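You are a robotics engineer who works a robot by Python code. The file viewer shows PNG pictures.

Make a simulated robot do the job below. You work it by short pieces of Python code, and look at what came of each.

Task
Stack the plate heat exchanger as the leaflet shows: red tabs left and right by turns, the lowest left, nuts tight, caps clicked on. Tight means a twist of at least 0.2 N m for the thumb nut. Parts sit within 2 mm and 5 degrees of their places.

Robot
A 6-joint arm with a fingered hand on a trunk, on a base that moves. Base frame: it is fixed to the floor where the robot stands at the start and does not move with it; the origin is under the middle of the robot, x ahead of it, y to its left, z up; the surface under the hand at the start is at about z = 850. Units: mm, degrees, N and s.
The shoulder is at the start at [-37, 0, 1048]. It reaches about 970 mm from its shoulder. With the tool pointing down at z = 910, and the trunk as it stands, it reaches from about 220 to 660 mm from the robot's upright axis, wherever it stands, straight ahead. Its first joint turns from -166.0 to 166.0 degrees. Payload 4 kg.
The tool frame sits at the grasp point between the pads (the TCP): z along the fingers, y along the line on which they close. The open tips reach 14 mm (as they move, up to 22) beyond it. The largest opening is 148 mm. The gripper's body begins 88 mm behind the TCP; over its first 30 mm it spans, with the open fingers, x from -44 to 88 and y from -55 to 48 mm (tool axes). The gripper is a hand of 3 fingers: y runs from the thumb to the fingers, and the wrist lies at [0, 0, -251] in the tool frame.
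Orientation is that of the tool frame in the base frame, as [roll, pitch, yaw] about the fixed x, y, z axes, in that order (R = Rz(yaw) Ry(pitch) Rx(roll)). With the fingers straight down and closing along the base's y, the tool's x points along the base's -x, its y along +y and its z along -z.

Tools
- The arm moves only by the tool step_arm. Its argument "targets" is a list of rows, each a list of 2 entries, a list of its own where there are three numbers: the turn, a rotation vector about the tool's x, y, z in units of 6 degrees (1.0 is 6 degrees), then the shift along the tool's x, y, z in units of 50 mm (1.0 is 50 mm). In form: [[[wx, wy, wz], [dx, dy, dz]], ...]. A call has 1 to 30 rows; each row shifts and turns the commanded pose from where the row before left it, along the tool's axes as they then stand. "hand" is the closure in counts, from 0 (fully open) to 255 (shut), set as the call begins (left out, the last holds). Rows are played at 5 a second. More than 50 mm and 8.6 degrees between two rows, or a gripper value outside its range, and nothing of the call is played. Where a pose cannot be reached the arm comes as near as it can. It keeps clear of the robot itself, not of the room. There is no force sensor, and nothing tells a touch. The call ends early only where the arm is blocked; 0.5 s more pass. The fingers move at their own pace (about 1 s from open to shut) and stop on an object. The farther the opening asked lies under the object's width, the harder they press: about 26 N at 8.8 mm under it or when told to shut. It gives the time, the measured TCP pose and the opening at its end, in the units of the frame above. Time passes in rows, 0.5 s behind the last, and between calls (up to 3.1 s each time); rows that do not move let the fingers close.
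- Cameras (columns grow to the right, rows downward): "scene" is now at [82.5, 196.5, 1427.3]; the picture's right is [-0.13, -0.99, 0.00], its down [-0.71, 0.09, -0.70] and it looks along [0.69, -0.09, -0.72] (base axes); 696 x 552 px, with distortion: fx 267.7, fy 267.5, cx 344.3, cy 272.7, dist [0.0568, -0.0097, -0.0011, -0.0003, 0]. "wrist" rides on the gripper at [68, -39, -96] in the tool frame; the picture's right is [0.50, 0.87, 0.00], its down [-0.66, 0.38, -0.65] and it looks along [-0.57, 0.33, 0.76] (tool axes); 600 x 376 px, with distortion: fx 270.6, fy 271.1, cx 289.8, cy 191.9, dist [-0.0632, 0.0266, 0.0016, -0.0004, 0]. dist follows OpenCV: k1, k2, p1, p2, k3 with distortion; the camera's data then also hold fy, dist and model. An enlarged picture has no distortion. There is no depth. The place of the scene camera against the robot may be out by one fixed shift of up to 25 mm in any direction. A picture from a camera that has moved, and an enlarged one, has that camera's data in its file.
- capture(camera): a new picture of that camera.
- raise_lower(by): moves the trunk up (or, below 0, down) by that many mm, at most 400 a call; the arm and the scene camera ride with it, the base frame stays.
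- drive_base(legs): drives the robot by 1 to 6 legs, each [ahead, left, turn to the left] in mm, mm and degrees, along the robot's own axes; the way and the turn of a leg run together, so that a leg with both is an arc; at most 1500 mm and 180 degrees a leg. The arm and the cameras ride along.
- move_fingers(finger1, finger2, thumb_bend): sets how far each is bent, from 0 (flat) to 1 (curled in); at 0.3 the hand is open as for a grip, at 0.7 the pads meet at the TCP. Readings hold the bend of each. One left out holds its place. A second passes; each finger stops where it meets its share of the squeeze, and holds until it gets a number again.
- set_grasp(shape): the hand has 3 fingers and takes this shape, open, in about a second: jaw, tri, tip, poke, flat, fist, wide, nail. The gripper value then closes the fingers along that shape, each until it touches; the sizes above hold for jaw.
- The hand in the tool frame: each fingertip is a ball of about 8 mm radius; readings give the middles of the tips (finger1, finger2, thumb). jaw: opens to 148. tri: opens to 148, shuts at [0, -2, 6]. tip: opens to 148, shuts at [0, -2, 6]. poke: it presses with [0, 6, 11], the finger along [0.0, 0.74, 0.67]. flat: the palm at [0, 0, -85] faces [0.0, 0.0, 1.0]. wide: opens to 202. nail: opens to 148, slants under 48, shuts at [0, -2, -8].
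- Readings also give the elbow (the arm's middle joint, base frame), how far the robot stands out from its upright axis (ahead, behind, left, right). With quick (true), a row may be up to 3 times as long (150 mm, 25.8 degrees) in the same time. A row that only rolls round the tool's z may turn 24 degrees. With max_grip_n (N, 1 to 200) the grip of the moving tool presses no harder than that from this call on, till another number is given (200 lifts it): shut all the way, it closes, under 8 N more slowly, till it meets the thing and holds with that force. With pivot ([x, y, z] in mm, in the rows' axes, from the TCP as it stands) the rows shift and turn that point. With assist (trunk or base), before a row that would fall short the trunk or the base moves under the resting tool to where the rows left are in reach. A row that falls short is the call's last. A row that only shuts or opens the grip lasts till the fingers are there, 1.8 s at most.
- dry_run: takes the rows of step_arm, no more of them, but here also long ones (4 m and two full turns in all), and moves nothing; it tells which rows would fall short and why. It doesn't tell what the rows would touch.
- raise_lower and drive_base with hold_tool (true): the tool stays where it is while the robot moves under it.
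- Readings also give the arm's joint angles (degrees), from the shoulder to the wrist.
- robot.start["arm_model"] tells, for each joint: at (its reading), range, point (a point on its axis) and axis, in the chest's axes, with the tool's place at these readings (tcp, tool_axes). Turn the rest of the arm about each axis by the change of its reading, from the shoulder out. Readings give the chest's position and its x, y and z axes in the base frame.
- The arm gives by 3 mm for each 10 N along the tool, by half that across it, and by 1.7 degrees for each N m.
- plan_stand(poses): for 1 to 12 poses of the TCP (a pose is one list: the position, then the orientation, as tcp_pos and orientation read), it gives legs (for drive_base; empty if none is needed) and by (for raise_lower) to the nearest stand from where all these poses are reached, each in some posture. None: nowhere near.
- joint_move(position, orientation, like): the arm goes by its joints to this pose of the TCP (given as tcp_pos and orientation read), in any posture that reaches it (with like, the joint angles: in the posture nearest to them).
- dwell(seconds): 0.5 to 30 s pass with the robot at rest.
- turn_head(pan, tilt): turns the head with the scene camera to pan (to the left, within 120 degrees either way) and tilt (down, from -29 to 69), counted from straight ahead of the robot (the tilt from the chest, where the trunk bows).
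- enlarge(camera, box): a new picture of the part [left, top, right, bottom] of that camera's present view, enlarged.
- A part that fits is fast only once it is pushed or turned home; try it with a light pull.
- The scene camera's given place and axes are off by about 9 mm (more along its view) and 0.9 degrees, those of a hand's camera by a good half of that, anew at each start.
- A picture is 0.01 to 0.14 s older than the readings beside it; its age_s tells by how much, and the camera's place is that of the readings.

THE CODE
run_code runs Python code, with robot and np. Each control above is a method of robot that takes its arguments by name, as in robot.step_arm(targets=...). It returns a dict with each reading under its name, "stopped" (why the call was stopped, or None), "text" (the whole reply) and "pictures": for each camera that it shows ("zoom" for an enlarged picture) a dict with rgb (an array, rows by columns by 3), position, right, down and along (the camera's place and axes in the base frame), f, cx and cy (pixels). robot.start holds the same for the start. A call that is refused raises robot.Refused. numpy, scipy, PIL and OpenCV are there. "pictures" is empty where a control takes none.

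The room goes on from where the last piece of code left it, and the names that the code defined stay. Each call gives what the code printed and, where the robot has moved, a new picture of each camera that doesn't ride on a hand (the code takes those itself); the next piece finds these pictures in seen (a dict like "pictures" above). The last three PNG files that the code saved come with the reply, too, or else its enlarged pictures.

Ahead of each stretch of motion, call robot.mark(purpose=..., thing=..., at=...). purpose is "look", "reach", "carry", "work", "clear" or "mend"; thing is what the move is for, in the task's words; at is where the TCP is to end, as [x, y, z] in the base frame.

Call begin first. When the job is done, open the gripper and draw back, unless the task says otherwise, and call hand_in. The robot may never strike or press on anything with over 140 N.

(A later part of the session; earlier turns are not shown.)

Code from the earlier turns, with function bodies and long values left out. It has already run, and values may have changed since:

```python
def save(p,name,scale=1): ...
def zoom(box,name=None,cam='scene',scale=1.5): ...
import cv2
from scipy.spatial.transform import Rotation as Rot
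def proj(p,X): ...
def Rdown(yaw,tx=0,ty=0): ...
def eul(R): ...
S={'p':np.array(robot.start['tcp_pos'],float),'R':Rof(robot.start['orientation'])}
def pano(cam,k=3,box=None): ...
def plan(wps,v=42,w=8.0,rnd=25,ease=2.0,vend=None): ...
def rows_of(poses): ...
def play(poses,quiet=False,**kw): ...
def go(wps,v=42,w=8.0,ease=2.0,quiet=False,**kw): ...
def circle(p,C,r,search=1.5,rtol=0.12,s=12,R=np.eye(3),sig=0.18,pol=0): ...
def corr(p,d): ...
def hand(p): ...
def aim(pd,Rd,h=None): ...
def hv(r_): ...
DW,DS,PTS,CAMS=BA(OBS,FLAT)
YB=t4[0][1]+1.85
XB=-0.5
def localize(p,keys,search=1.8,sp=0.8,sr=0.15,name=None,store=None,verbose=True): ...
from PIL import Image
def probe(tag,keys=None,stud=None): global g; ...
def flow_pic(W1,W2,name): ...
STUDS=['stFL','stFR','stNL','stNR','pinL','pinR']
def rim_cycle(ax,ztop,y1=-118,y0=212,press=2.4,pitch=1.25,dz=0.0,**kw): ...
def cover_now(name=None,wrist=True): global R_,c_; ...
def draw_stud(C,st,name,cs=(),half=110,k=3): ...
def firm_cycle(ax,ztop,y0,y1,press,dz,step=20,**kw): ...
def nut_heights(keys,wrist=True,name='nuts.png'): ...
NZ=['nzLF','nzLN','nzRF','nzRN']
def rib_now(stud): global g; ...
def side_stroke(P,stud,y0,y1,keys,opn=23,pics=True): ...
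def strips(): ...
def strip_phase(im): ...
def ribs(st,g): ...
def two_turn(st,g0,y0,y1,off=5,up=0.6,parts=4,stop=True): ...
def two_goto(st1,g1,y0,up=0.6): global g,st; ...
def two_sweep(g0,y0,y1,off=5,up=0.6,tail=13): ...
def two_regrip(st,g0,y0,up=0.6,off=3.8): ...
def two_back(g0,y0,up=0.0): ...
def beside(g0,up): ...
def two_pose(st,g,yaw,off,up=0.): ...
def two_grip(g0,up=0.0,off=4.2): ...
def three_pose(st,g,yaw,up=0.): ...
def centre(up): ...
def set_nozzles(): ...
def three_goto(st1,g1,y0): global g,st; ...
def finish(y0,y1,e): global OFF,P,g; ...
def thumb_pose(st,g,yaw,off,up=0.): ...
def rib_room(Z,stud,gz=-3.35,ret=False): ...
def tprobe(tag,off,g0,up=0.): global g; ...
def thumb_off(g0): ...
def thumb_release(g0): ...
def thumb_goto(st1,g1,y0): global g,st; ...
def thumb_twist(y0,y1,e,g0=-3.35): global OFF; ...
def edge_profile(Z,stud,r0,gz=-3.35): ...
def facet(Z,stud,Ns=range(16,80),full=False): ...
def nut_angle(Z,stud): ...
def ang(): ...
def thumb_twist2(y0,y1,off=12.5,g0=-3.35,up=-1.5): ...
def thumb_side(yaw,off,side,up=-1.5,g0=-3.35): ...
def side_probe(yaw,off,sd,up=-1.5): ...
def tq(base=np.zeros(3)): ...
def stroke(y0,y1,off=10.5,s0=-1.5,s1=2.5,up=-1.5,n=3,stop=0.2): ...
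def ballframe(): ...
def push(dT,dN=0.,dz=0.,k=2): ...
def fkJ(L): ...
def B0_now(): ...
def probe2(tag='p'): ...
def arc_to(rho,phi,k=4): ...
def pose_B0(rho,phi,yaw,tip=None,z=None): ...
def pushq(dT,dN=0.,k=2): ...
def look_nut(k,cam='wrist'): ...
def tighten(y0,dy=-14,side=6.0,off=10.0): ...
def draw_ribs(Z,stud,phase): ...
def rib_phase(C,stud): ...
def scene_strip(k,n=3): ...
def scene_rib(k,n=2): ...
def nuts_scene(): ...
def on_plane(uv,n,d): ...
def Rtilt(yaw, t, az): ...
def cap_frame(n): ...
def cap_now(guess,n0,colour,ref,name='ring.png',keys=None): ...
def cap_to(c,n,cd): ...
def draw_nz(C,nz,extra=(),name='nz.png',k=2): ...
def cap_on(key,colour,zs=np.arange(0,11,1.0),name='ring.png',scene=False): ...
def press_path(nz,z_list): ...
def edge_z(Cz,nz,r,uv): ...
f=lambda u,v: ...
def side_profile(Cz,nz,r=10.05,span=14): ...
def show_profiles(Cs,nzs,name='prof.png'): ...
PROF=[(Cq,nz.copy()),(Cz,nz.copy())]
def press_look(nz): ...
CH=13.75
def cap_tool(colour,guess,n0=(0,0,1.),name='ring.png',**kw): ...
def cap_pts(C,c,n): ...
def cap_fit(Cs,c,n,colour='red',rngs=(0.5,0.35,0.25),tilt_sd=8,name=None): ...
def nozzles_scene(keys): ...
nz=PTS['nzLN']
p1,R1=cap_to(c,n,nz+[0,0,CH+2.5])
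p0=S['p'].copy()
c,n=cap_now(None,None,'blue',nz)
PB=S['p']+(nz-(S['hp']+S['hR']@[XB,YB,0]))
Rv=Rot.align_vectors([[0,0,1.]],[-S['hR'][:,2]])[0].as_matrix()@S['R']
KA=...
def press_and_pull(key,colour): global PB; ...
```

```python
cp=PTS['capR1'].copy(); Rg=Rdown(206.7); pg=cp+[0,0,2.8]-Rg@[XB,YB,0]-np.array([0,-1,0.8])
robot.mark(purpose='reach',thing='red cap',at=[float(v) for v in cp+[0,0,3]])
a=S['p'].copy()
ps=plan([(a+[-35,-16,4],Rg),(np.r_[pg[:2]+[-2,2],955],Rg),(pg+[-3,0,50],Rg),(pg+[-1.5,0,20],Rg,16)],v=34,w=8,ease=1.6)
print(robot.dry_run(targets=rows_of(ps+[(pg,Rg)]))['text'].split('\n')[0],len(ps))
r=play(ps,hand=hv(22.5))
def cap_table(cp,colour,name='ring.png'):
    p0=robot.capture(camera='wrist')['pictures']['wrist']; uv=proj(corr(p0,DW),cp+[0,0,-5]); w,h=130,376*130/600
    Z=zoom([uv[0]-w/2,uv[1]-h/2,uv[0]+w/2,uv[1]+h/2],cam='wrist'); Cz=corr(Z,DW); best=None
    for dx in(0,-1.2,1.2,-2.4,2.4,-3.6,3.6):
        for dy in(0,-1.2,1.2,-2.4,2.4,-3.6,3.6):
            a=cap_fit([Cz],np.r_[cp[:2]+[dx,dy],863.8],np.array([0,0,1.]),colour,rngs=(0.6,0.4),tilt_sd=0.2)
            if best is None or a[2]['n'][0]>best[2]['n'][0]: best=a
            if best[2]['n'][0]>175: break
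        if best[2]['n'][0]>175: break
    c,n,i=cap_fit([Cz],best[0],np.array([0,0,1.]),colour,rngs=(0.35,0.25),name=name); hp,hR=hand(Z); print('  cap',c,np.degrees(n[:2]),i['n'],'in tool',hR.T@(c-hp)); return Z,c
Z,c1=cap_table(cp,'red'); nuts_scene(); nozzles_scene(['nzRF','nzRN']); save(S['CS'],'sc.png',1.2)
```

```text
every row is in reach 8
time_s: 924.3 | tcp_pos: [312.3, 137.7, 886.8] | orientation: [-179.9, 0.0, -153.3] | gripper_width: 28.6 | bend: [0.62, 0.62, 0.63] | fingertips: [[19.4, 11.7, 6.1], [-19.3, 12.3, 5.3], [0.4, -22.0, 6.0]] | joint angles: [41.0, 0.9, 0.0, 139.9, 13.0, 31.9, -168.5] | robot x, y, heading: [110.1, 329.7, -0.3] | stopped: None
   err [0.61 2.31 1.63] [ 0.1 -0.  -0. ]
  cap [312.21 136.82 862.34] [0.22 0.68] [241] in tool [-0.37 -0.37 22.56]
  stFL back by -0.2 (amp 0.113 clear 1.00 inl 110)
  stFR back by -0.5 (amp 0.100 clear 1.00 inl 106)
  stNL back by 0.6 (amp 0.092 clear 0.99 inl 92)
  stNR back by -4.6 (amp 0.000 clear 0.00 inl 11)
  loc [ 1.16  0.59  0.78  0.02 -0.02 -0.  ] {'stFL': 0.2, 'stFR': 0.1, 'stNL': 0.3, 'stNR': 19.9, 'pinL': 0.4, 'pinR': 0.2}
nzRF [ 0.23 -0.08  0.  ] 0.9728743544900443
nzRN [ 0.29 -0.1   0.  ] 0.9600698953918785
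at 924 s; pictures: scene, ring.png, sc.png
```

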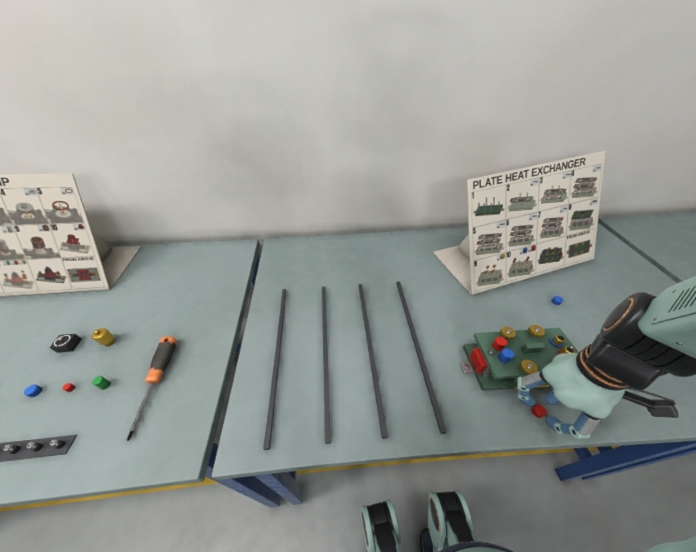

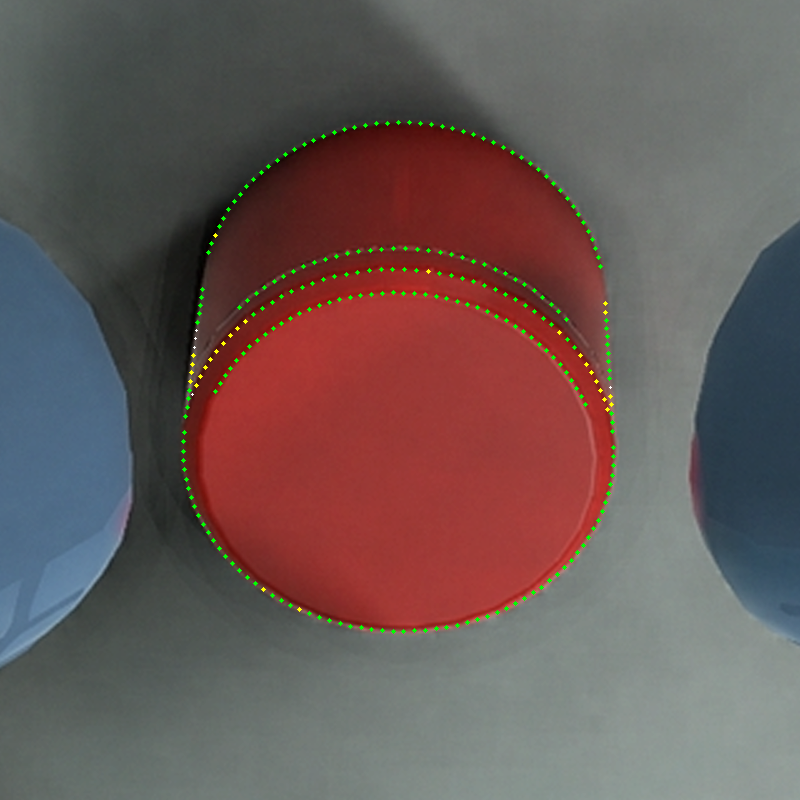

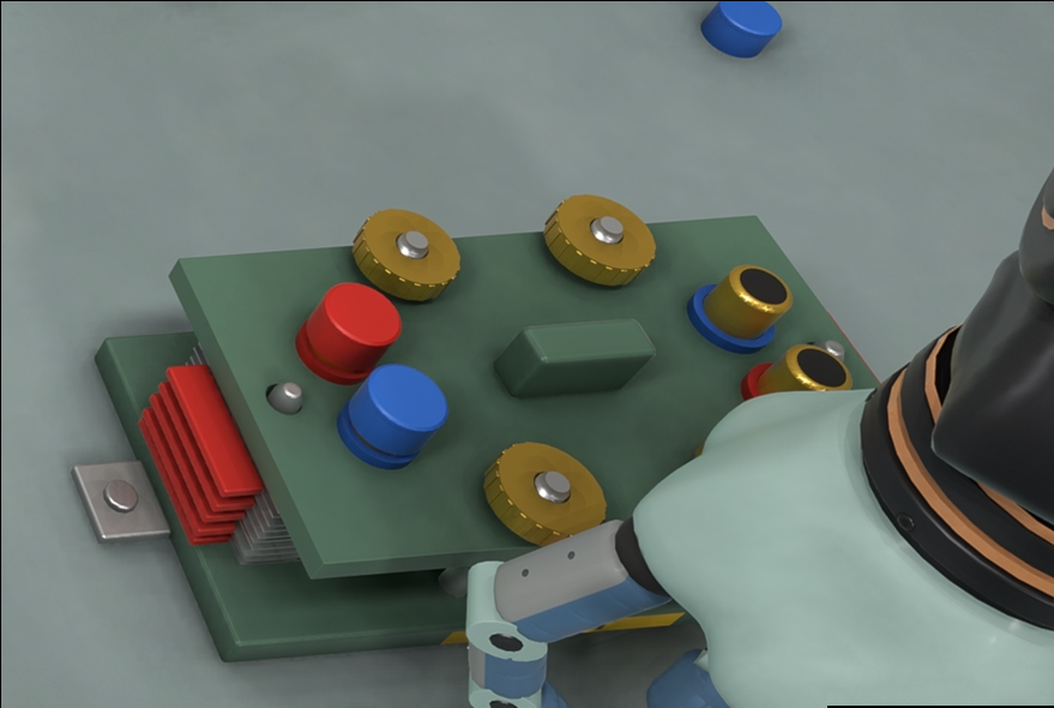

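```python
import inspect
pg,Rq=aim(c1-Rg@np.array([XB,YB,2.2]),Rg,hand(Z)); print(pg,eul(Rq))
robot.mark(purpose='reach',thing='red cap',at=[float(v) for v in pg])
go([(pg+[0,0,12],Rq,12),(pg,Rq,9)],ease=1.0)
play([(pg,Rq)]*2,hand=255,max_grip_n=15)
_=cap_tool('red',[(XB,YB,z) for z in (-3,-2,-1,0,1,2)])
```

```text
[311.93 134.71 864.81] [ 179.95   -0.11 -153.29]
time_s: 925.4 | tcp_pos: [312.7, 134.7, 866.9] | orientation: [-179.9, 0.1, -153.3] | gripper_width: 28.6 | bend: [0.62, 0.62, 0.63] | fingertips: [[19.4, 11.7, 6.1], [-19.3, 12.3, 5.3], [0.4, -22.0, 6.0]] | joint angles: [40.7, 4.1, 0.0, 140.6, 14.6, 28.1, -170.1] | robot x, y, heading: [110.1, 329.8, -0.3] | stopped: None
   err [ 0.77 -0.01  2.09] [ 0.15 -0.21  0.01]
time_s: 926.7 | tcp_pos: [312.7, 134.8, 866.9] | orientation: [-179.9, 0.1, -153.3] | gripper_width: 14.8 | bend: [0.67, 0.65, 0.67] | fingertips: [[13.0, 7.1, 5.2], [-15.5, 8.8, 6.1], [0.5, -12.1, 5.1]] | joint angles: [40.7, 4.1, 0.0, 140.6, 14.6, 28.1, -170.1] | robot x, y, heading: [110.1, 329.8, -0.3] | stopped: None
   err [0.77 0.09 2.09] [ 0.15 -0.21  0.01]
  cap [312.04 139.1  865.74] tilt [ 5.77 -6.11] in tool [-2.01  2.82  0.68] [32] tips [[13.0, 7.1, 5.2], [-15.5, 8.8, 6.1], [0.5, -12.1, 5.1]]
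at 927 s; pictures: scene, ring.png
```

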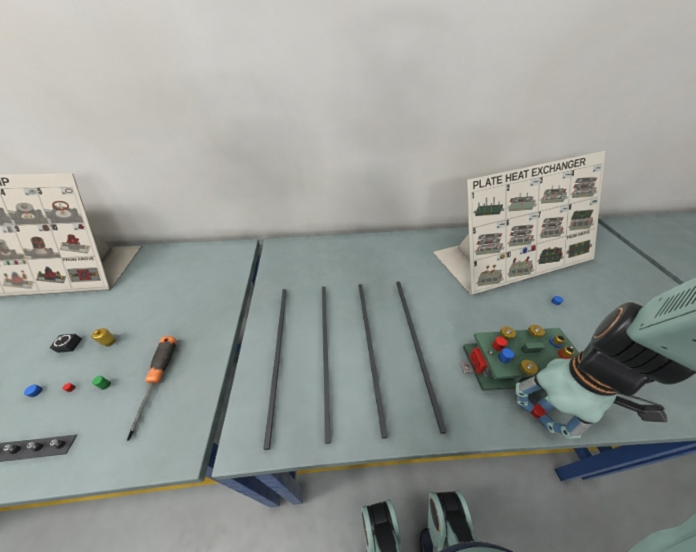

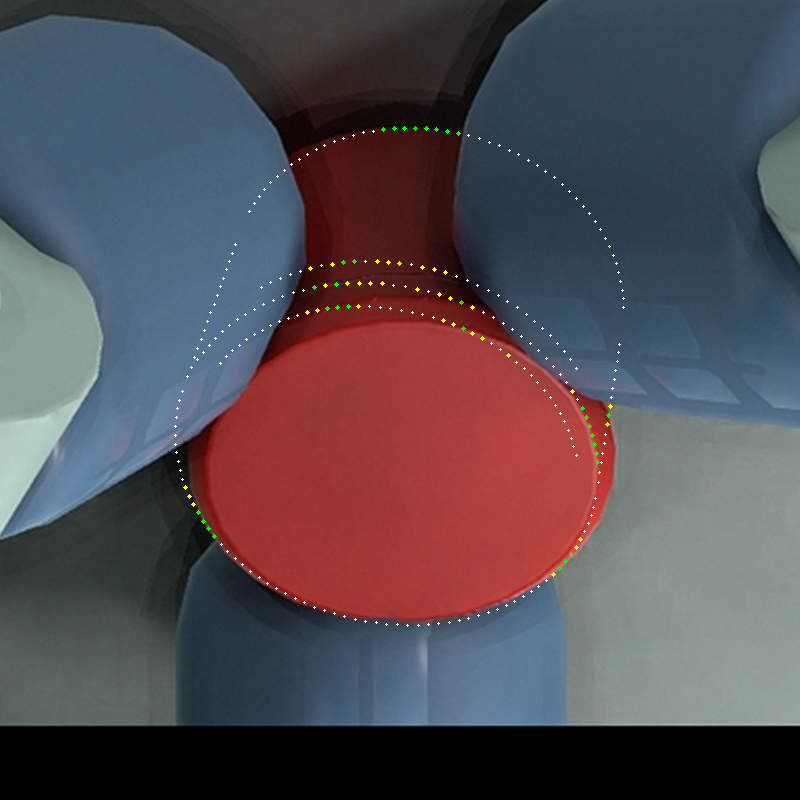

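```python
_=cap_tool('red',[(x,y,z) for x in (-2.5,-1.5,-0.5) for y in (2,3,4,5) for z in (-1,1,2.5)])
```

```text
cap [311.65 140.   865.56] tilt [-0.55  1.91] in tool [-2.06  3.8   0.86] [91] tips [[13.0, 7.1, 5.2], [-15.5, 8.8, 6.1], [0.5, -12.1, 5.1]]
at 927 s; pictures: ring.png
```

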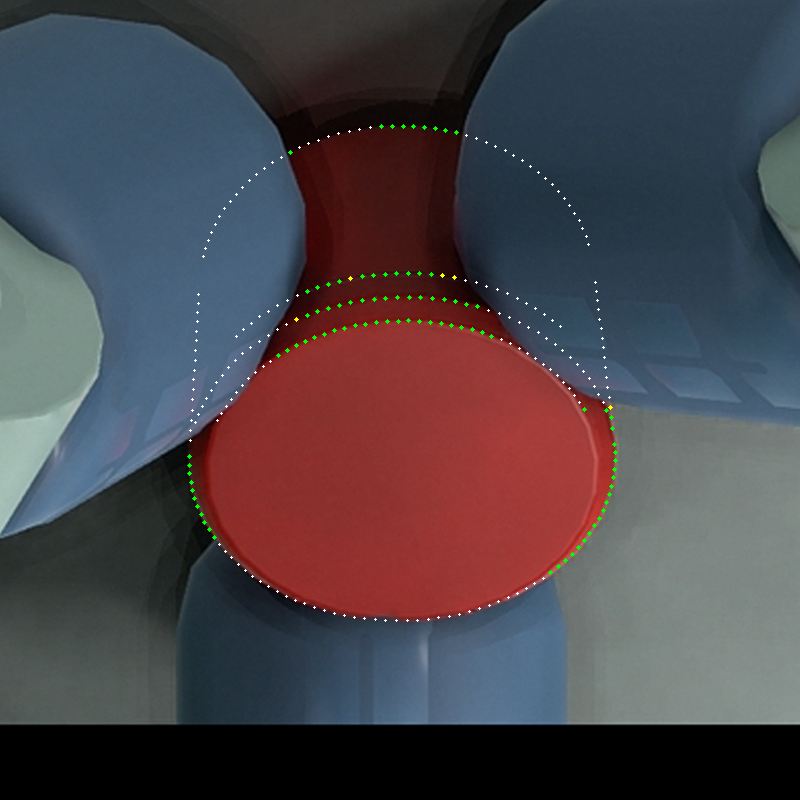

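```python
nozzles_scene(['nzRF','nzRN'])
nz=PTS['nzRN']; R=Rdown(206.7)
ph=nz+[0,0,CH+5]-R@S['ct']; print(ph)
p0=S['p'].copy()
wps=[(p0+[0,0,25],R,20),(np.r_[p0[:2]+[2,-2],945],R),(np.r_[p0[:2]+[14,-14],972],R),(np.r_[ph[:2]+[-12,12],976],R),(ph+[0,0,13],R,20),(ph,R,10)]
P=plan(wps,42,8.0,ease=1.5); print(len(P)); 
print(robot.dry_run(targets=rows_of(P))['text'])
```

```text
loc [ 0.83  0.46  0.57  0.01 -0.    0.01] {'stFL': 0.2, 'stFR': 0.1, 'stNL': 0.3, 'stNR': 28.0, 'pinL': 0.4, 'pinR': 0.1}
nzRF [ 0.18 -0.11  0.  ] 0.9717943416589799
nzRN [ 0.24 -0.12  0.  ] 0.965545361917516
[390.93  53.79 951.81]
9
every row is in reach
fingertips at the last pose, as now bent (base frame): [[376.0, 56.0, 947.0], [400.0, 70.0, 946.0], [396.0, 45.0, 947.0]]
at 927 s; pictures: scene, 9436_zoom.png, 9437_zoom.png, 9438_zoom.png
```

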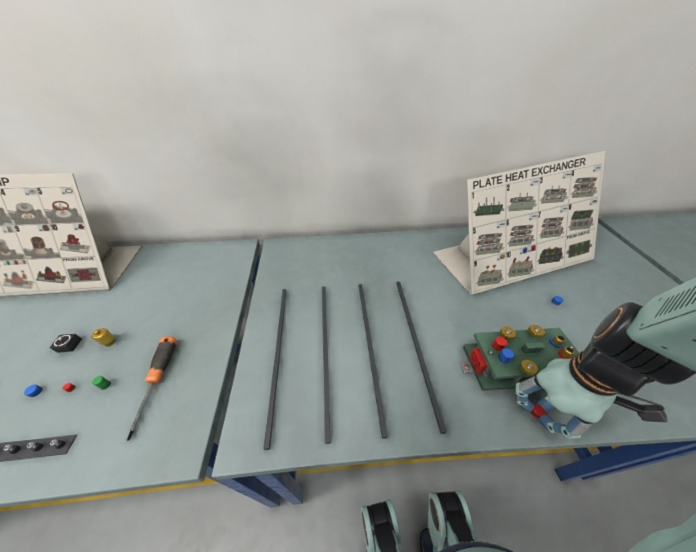

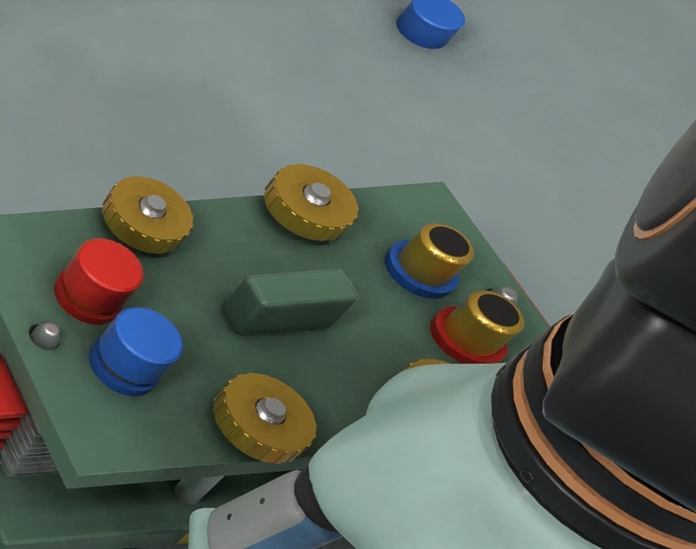

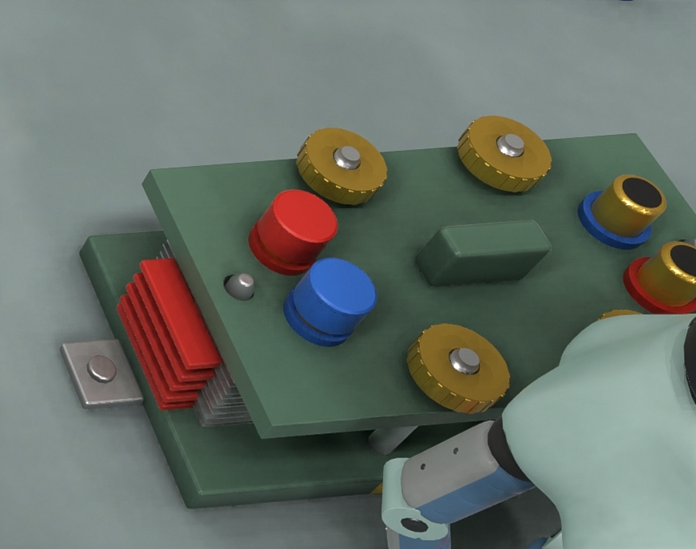

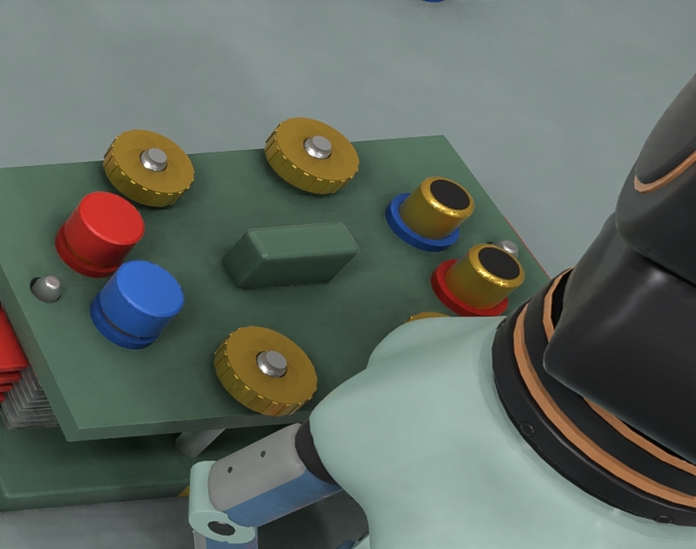

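```python
for k in('nzRF','nzRN'): PTS[k]=PTS[k]+[0.22,-0.11,0]
nz=PTS['nzRN']; ph=nz+[0,0,CH+5]-R@S['ct']
robot.mark(purpose='carry',thing='red cap',at=[float(v) for v in nz+[0,0,CH-2]-R@S['ct']])
wps=[(p0+[0,0,25],R,18),(np.r_[p0[:2]+[2,-2],945],R),(np.r_[p0[:2]+[14,-14],972],R),(np.r_[ph[:2]+[-12,12],974],R),(ph+[0,0,13],R,20),(ph,R,10)]
go(wps,ease=1.5)
c,n=cap_now(None,None,'red',nz)
```

```text
time_s: 929.1 | tcp_pos: [390.6, 53.3, 952.0] | orientation: [180.0, 0.0, -153.3] | gripper_width: 14.8 | bend: [0.67, 0.65, 0.67] | fingertips: [[12.6, 8.0, 4.9], [-15.5, 8.8, 6.1], [0.5, -12.1, 5.1]] | joint angles: [43.8, 7.4, 0.0, 115.6, 9.5, 49.8, -166.3] | robot x, y, heading: [110.1, 329.8, -0.3] | stopped: None
   err [-0.55 -0.38  0.19] [-0.  0. -0.]
  top [-0.42 -0.29 21.34] tilt [0.37 2.67] bottom [-0.51 -0.93  7.61] [99] in tool [-2.38  4.29  0.82]
  top [-0.38 -0.22 21.22] tilt [0.49 2.64] bottom [-0.49 -0.85  7.48] [99, 7] in tool [-2.45  4.33  0.95]
  hand axis [0.32 0.36] hand-cmd [-0.53 -0.86  2.58]
at 929 s; pictures: scene, ring.png
```

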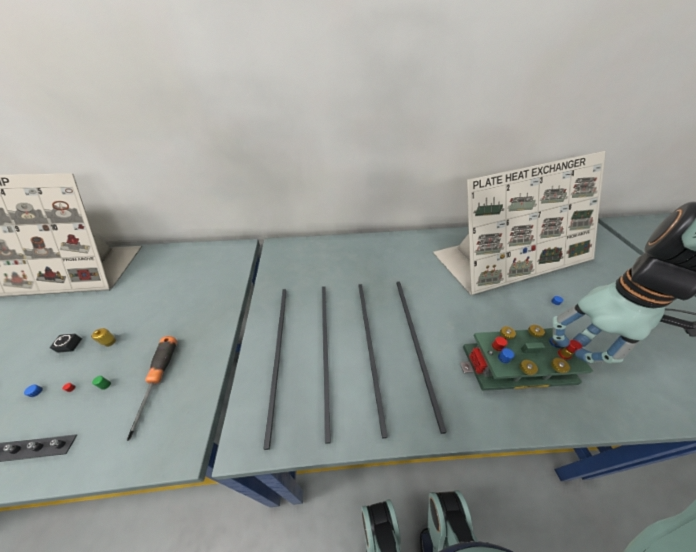

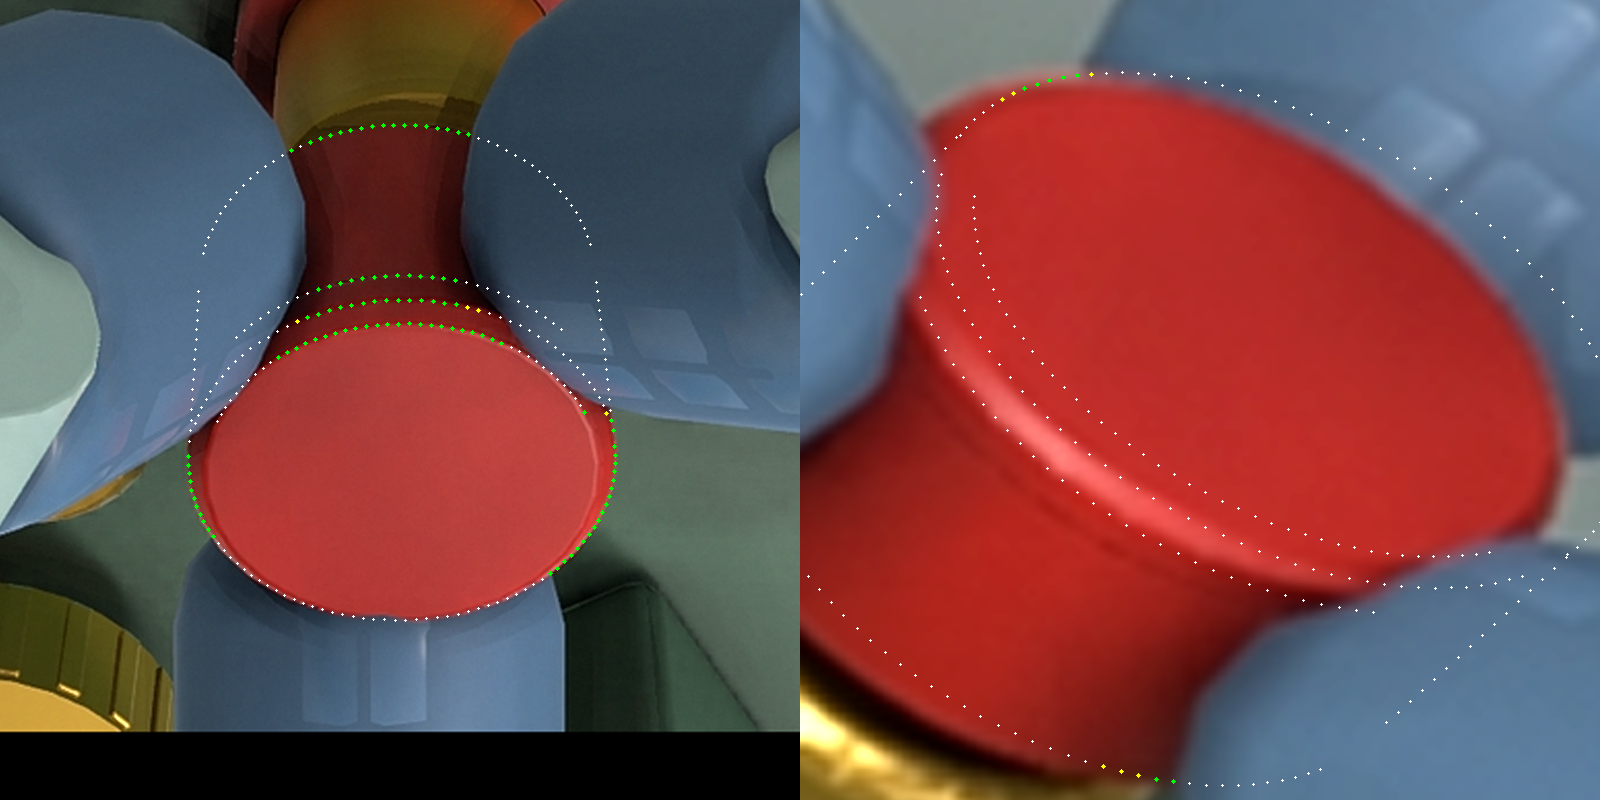

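```python
def scene_loc(keys=None):
    cs=corr(robot.capture(camera='scene')['pictures']['scene'],DS); u=proj(cs,np.array([407,117,920.]))
    Sp=pano('scene',6,[int(u[0]-75),int(u[1]-50),int(u[0]+75),int(u[1]+50)]); CS=localize(corr(Sp,DS),keys or STUDS,search=5,sp=3,sr=0.2); S['CS']=CS; return CS
CS=scene_loc()
for k in('nzRF',):
    uv,Y,rr,v1,s1=circle(CS,PTS[k],5.85,search=2,rtol=0.0); uv,Y,rr,v1,s1=circle(CS,Y,5.85,search=0.5,rtol=0.0); print(k,(Y-PTS[k]).round(2),s1)
Cz=S['Cz']; ray=c-Cz['position']; ray/=np.linalg.norm(ray)
res=[]
for t in np.arange(-3,3.1,0.5):
    for dz in (0,):
        c2,n2,i=cap_fit([CS],c+t*ray,n,'red',rngs=(0.6,0.4,0.3),tilt_sd=1.0)
        res.append((t,c2,n2,i)); print(t,(c2-nz).round(2),np.degrees(n2[:2]).round(1),i['n'])
def cap_show(Cs,c,n,name='ring.png'):
    ims=[]
    for C in Cs:
        sc=C['f']/np.linalg.norm(C['position']-c); uv=proj(C,cap_pts(C,c,n)[0]); m=proj(C,c-9*n); k=400/(24*sc); M=np.array([[k,0,400-k*m[0]],[0,k,400-k*m[1]]]); im=np.clip(cv2.warpAffine(C['rgb'],M,(800,800),flags=cv2.INTER_CUBIC)*1.3,0,255).astype(np.uint8)
        for u in uv: cv2.circle(im,tuple(np.round(M[:,:2]@u+M[:,2]).astype(int)),1,(255,255,255),-1)
        a=np.radians(np.arange(0,360,6))
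        for r_ in(5.85,7.9):
            for u in proj(C,nz+np.c_[r_*np.cos(a),r_*np.sin(a),0*a]): cv2.circle(im,tuple(np.round(M[:,:2]@u+M[:,2]).astype(int)),1,(0,255,255),-1)
        ims.append(im)
    Image.fromarray(np.hstack(ims)).save(name)
cap_show([Cz,CS],c,n)
```

```text
loc [ 0.9   0.37  0.36  0.01 -0.01  0.03] {'stFL': 0.2, 'stFR': 0.1, 'stNL': 0.3, 'stNR': 11.4, 'pinL': 0.4, 'pinR': 11.9}
nzRF [ 0.97 -0.34  0.  ] 0.33066426187771997
-3.0 [ 1.34 -1.35 17.69] [-0.   2.4] [24]
-2.5 [-1.84  1.89 22.27] [1.8 2.1] [9]
-2.0 [-0.86 -2.45 22.53] [0.6 2.7] [3]
-1.5 [ 1.85 -2.7  16.26] [-0.1  2.4] [42]
-1.0 [ 0.62 -0.26 18.89] [0.6 2.7] [25]
-0.5 [ 1.86 -2.7  16.24] [-0.1  2.6] [42]
0.0 [ 1.84 -2.65 16.28] [-0.   2.7] [45]
0.5 [ 1.87 -2.69 16.23] [0.  2.7] [47]
1.0 [ 1.89 -2.75 16.17] [-0.   2.6] [48]
1.5 [ 1.84 -2.64 16.3 ] [0.  2.7] [45]
2.0 [ 1.86 -2.67 16.27] [0.1 2.7] [45]
2.5 [ 1.83 -2.62 16.32] [0.1 2.7] [43]
3.0 [-1.45  4.44 22.34] [-6.2  2.9] [24]
at 929 s; pictures: ring.png
```

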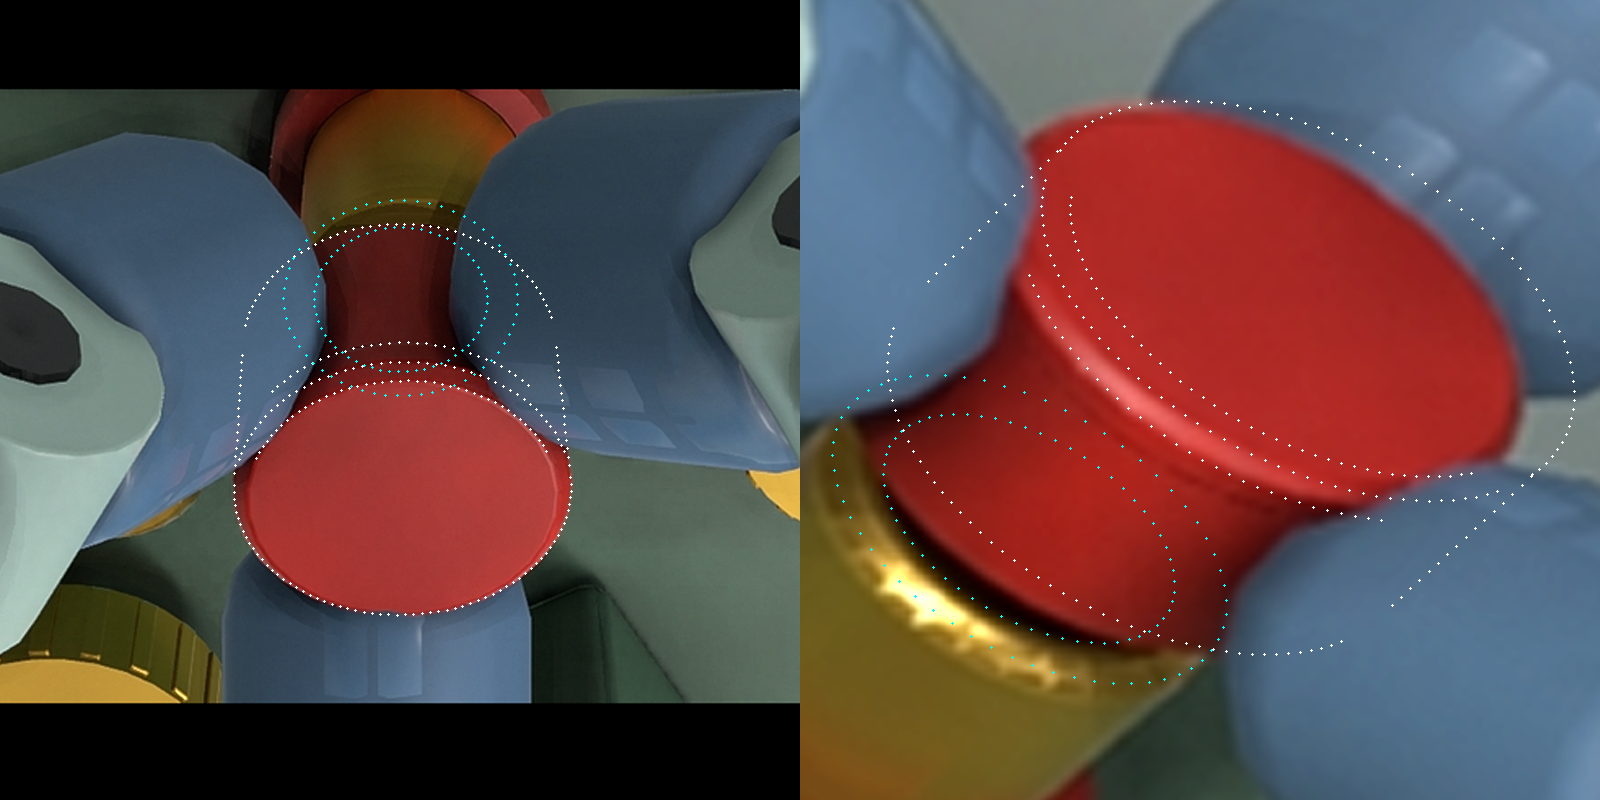

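```python
c2,n2,i=cap_fit([CS],nz+[0.25,0.8,19.8],n,'red',rngs=(0.5,0.4,0.3),tilt_sd=2.0); print((c2-nz).round(2),np.degrees(n2[:2]),i)
# wrist camera allowed to slide along its ray
for t in (0,0.9,1.8):
    Cz2=dict(Cz,position=Cz['position']+t*ray)
    c3,n3,i=cap_fit([Cz2,CS],c+1.85*ray,n,'red',rngs=(0.5,0.35,0.25),tilt_sd=4.0); print(t,(c3-nz).round(2),np.degrees(n3[:2]).round(2),'bottom',(c3-CH*n3-nz).round(2),i)
cap_show([Cz2,CS],c3,n3)
print(S['C']['position'],S['hp'],S['mp'],S['p'])
```

```text
[ 1.9  -2.76 16.16] [-0.03  2.65] {'n': [47], 'by': {0: (22, 0.01), 1: (28, -0.02)}}
0 [ 0.36  0.58 19.63] [-0.32  3.85] bottom [ 0.44 -0.34  5.91] {'n': [75, 42], 'by': {0: (29, 0.02), 1: (17, 0.01), 2: (1, 0.04), 3: (23, 0.0), 4: (14, -0.01)}}
0.9 [ 0.17  0.64 19.89] [0.52 2.78] bottom [ 0.04 -0.03  6.15] {'n': [82, 37], 'by': {0: (46, 0.07), 1: (17, 0.05), 2: (2, 0.0), 3: (24, 0.01), 4: (14, -0.02)}}
1.8 [ 0.25  0.7  19.86] [0.3 2.7] bottom [0.18 0.05 6.13] {'n': [98, 38], 'by': {0: (46, 0.01), 1: (16, 0.02), 2: (2, -0.01), 3: (24, 0.0), 4: (14, -0.01)}}
[ 344.01  -10.51 1055.45] [390.62  52.82 954.39] [390.6  53.3 952. ] [391.15  53.68 951.81]
at 929 s; pictures: ring.png
```

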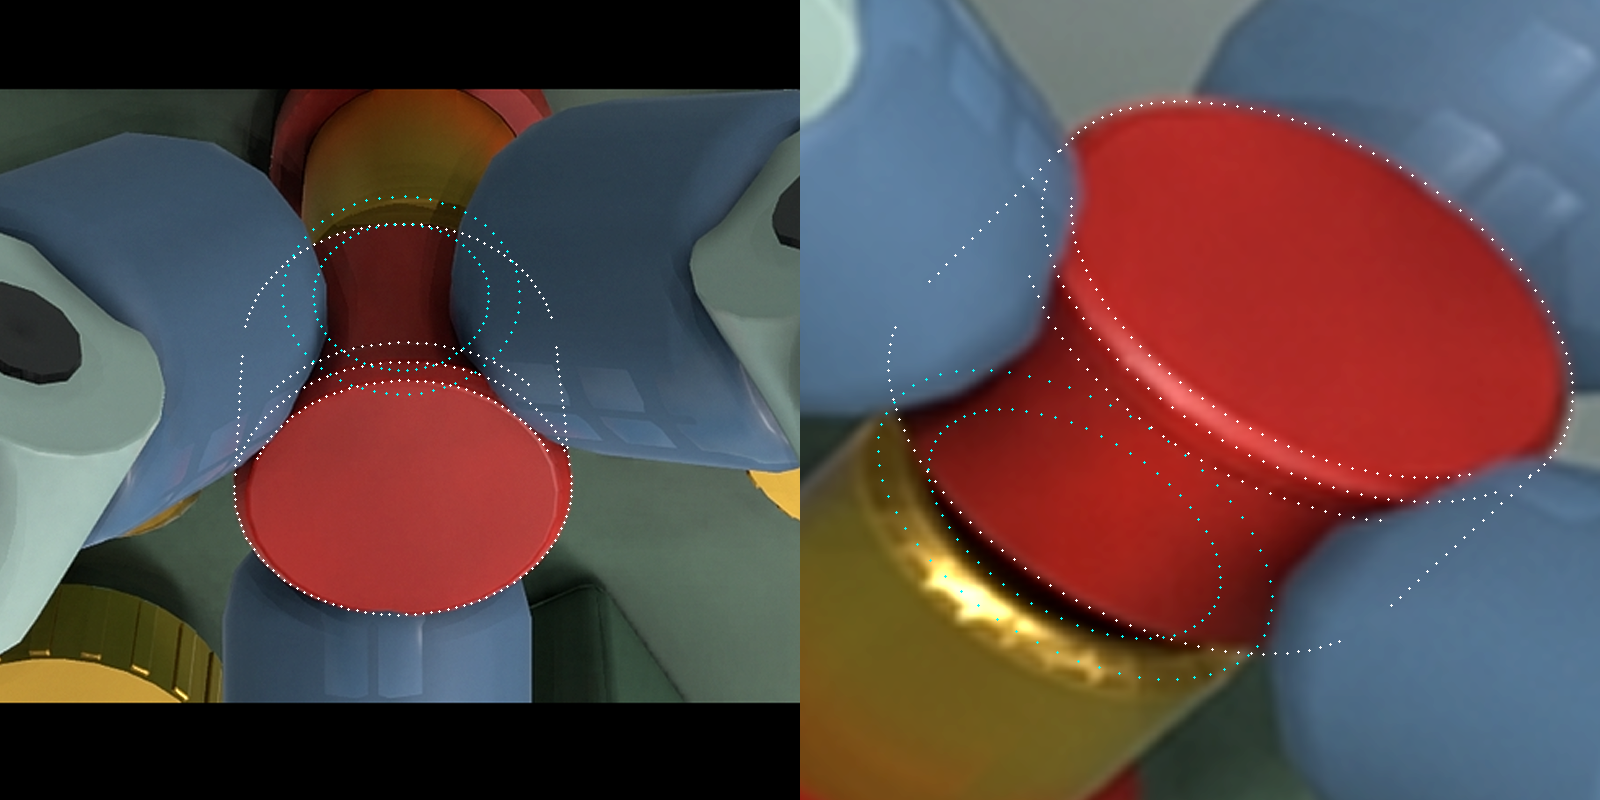

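```python
S['hp']=S['hp']+1.8*ray
p1,R1=cap_to(c3,n3,nz+[0,0,CH+2.5]); print(p1-S['p'],eul(R1))
play([(p1+[0,0,1.5],R1),(p1,R1),(p1+[0,0,-1.8],R1),(p1+[0,0,-3.6],R1),(p1+[0,0,-5.4],R1)])
c,n=cap_now(None,None,'red',nz)
```

```text
[-0.26 -0.74 -3.85] [ 177.72    1.48 -153.33]
time_s: 931.2 | tcp_pos: [390.5, 55.9, 943.9] | orientation: [177.8, 1.6, -153.4] | gripper_width: 14.7 | bend: [0.67, 0.65, 0.67] | fingertips: [[12.6, 8.0, 4.9], [-15.5, 8.8, 6.1], [0.5, -12.1, 5.1]] | joint angles: [44.8, 9.2, 0.0, 115.1, 12.2, 50.6, -169.2] | robot x, y, heading: [110.1, 329.7, -0.3] | stopped: None
   err [-0.4   2.95  1.34] [ 0.08 -0.12  0.07]
  top [-0.04 -0.11 10.73] tilt [ 0.53 -0.09] bottom [-0.16 -0.09 -3.02] [104] in tool [-2.16  4.3   0.76]
  top [ 0.16  0.19 10.28] tilt [ 0.52 -0.01] bottom [ 0.04  0.19 -3.47] [103, 39] in tool [-2.46  4.46  1.23]
  hand axis [-0.38 -2.83] hand-cmd [0.33 0.11 0.89]
at 931 s; pictures: scene, ring.png
```

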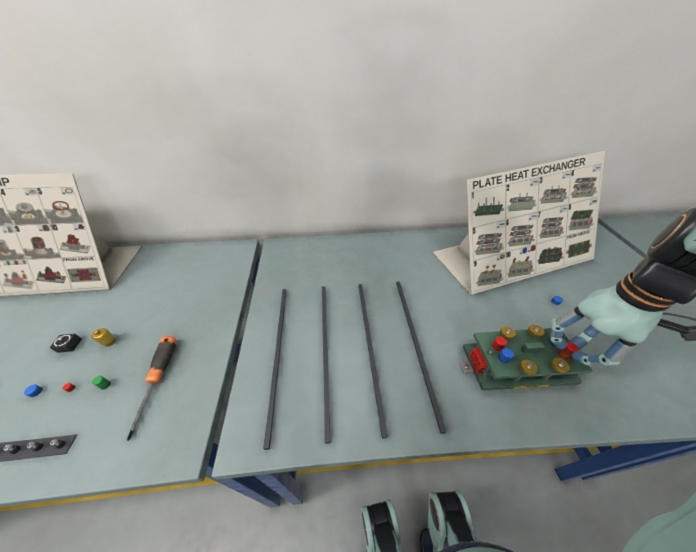

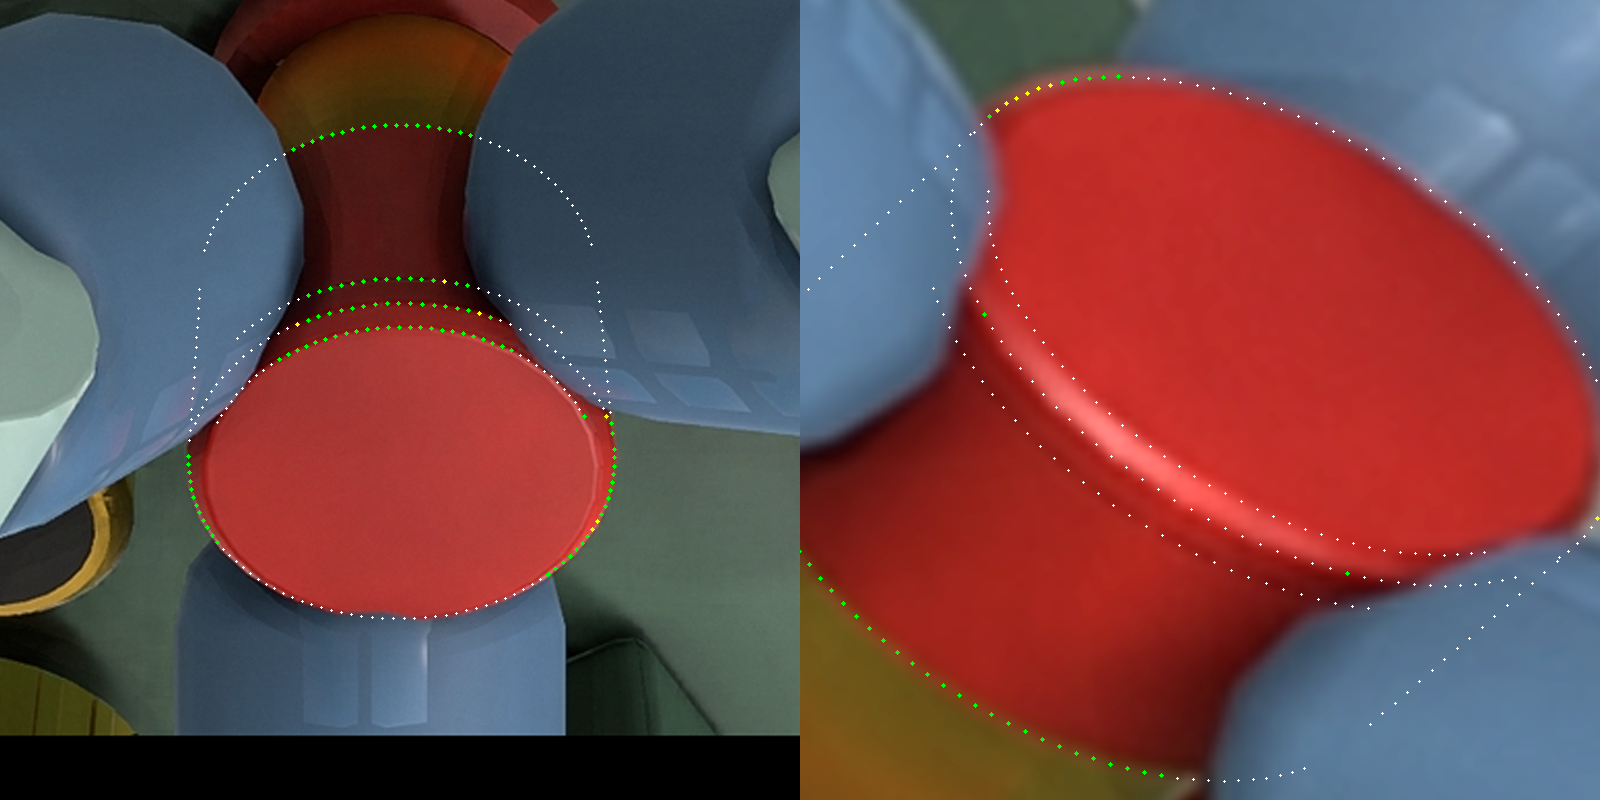

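```python
R=Rdown(206.7)
off=S['hp']-S['p']; PB=nz-R@np.array([XB,YB,0])-off; print(PB+[0,0,24]-S['p'])
pa,Ra=S['p'].copy(),S['R'].copy()
robot.mark(purpose='reach',thing='red cap',at=[float(v) for v in nz+[0,0,24]])
Rm=Ra@Rot.from_rotvec(0.5*Rot.from_matrix(Ra.T@R).as_rotvec()).as_matrix()
pm=0.5*(pa+PB); pm[2]=pa[2]+3
play([(pa,Ra),(pa,Ra),(pm,Rm),(PB+[0,0,20],R),(PB+[0,0,24],R)],hand=hv(22.5),max_grip_n=200)
KA.remove('nzRN')
z=cap_on('nzRN','red')
```

```text
[-0.24  4.44 12.75]
time_s: 933.1 | tcp_pos: [390.6, 59.0, 955.2] | orientation: [180.0, 0.2, -153.4] | gripper_width: 30.3 | bend: [0.62, 0.62, 0.62] | fingertips: [[20.1, 11.6, 5.9], [-19.5, 11.3, 6.6], [0.1, -21.9, 5.4]] | joint angles: [43.3, 6.6, 0.0, 116.2, 9.5, 49.9, -165.7] | robot x, y, heading: [110.1, 329.7, -0.3] | stopped: None
   err [-0.06  1.61 -0.11] [ 0.  -0.2  0.1]
  cap [-0.12 -0.03  3.37] tilt [-0.06  0.61] [199] height if centred 3.22 hand [ 0.47  0.73 22.43] hand-cmd [ 0.8   0.84 -0.69]
at 933 s; pictures: scene, ring.png
```

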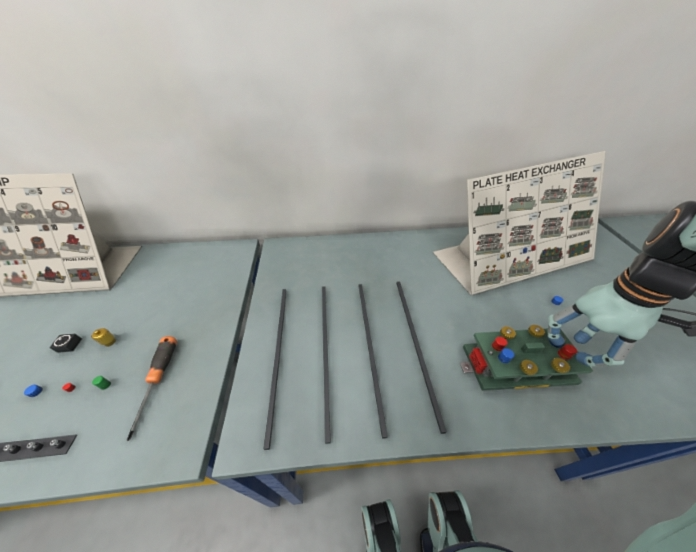

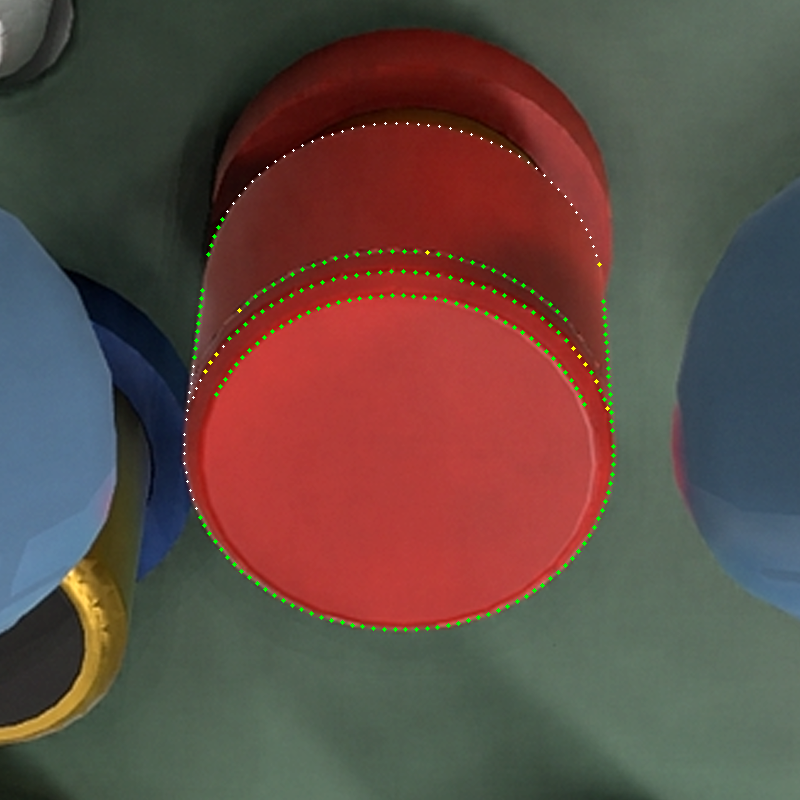

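```python
src=inspect.getsource(press_and_pull).replace('hv(14)','hv(15.5)'); exec(src)
z=press_and_pull('nzRN','red'); print(z)
```

```text
hand [ 1.34  0.56 17.75] hand-cmd [ 2.14  1.4  11.06] tips [[6.7, 2.6, 6.0], [-4.4, 4.4, 6.1], [-0.6, -5.4, 5.0]]
hand [ 0.87 -0.81  1.42] hand-cmd [1.67 0.03 0.73] tips [[19.4, 11.2, 5.5], [-17.8, 11.1, 6.1], [0.1, -22.0, 5.7]]
[[15.5, 8.6, 5.8], [-13.7, 7.9, 5.1], [-0.2, -15.2, 6.3]]
hand [-0.04 -0.1  10.5 ] hand-cmd [0.76 0.74 5.32] tips [[9.7, 4.7, 3.3], [-8.9, 5.0, 2.7], [0.6, -10.0, 2.6]]
  cap [-0.57 -0.13  2.62] tilt [0.22 0.76] [187] height if centred 1.90 hand [ 0.16  0.31 32.38] hand-cmd [ 0.95  1.15 -0.3 ]
1.8978758307310954
at 941 s; pictures: scene, on.png, prof.png
```

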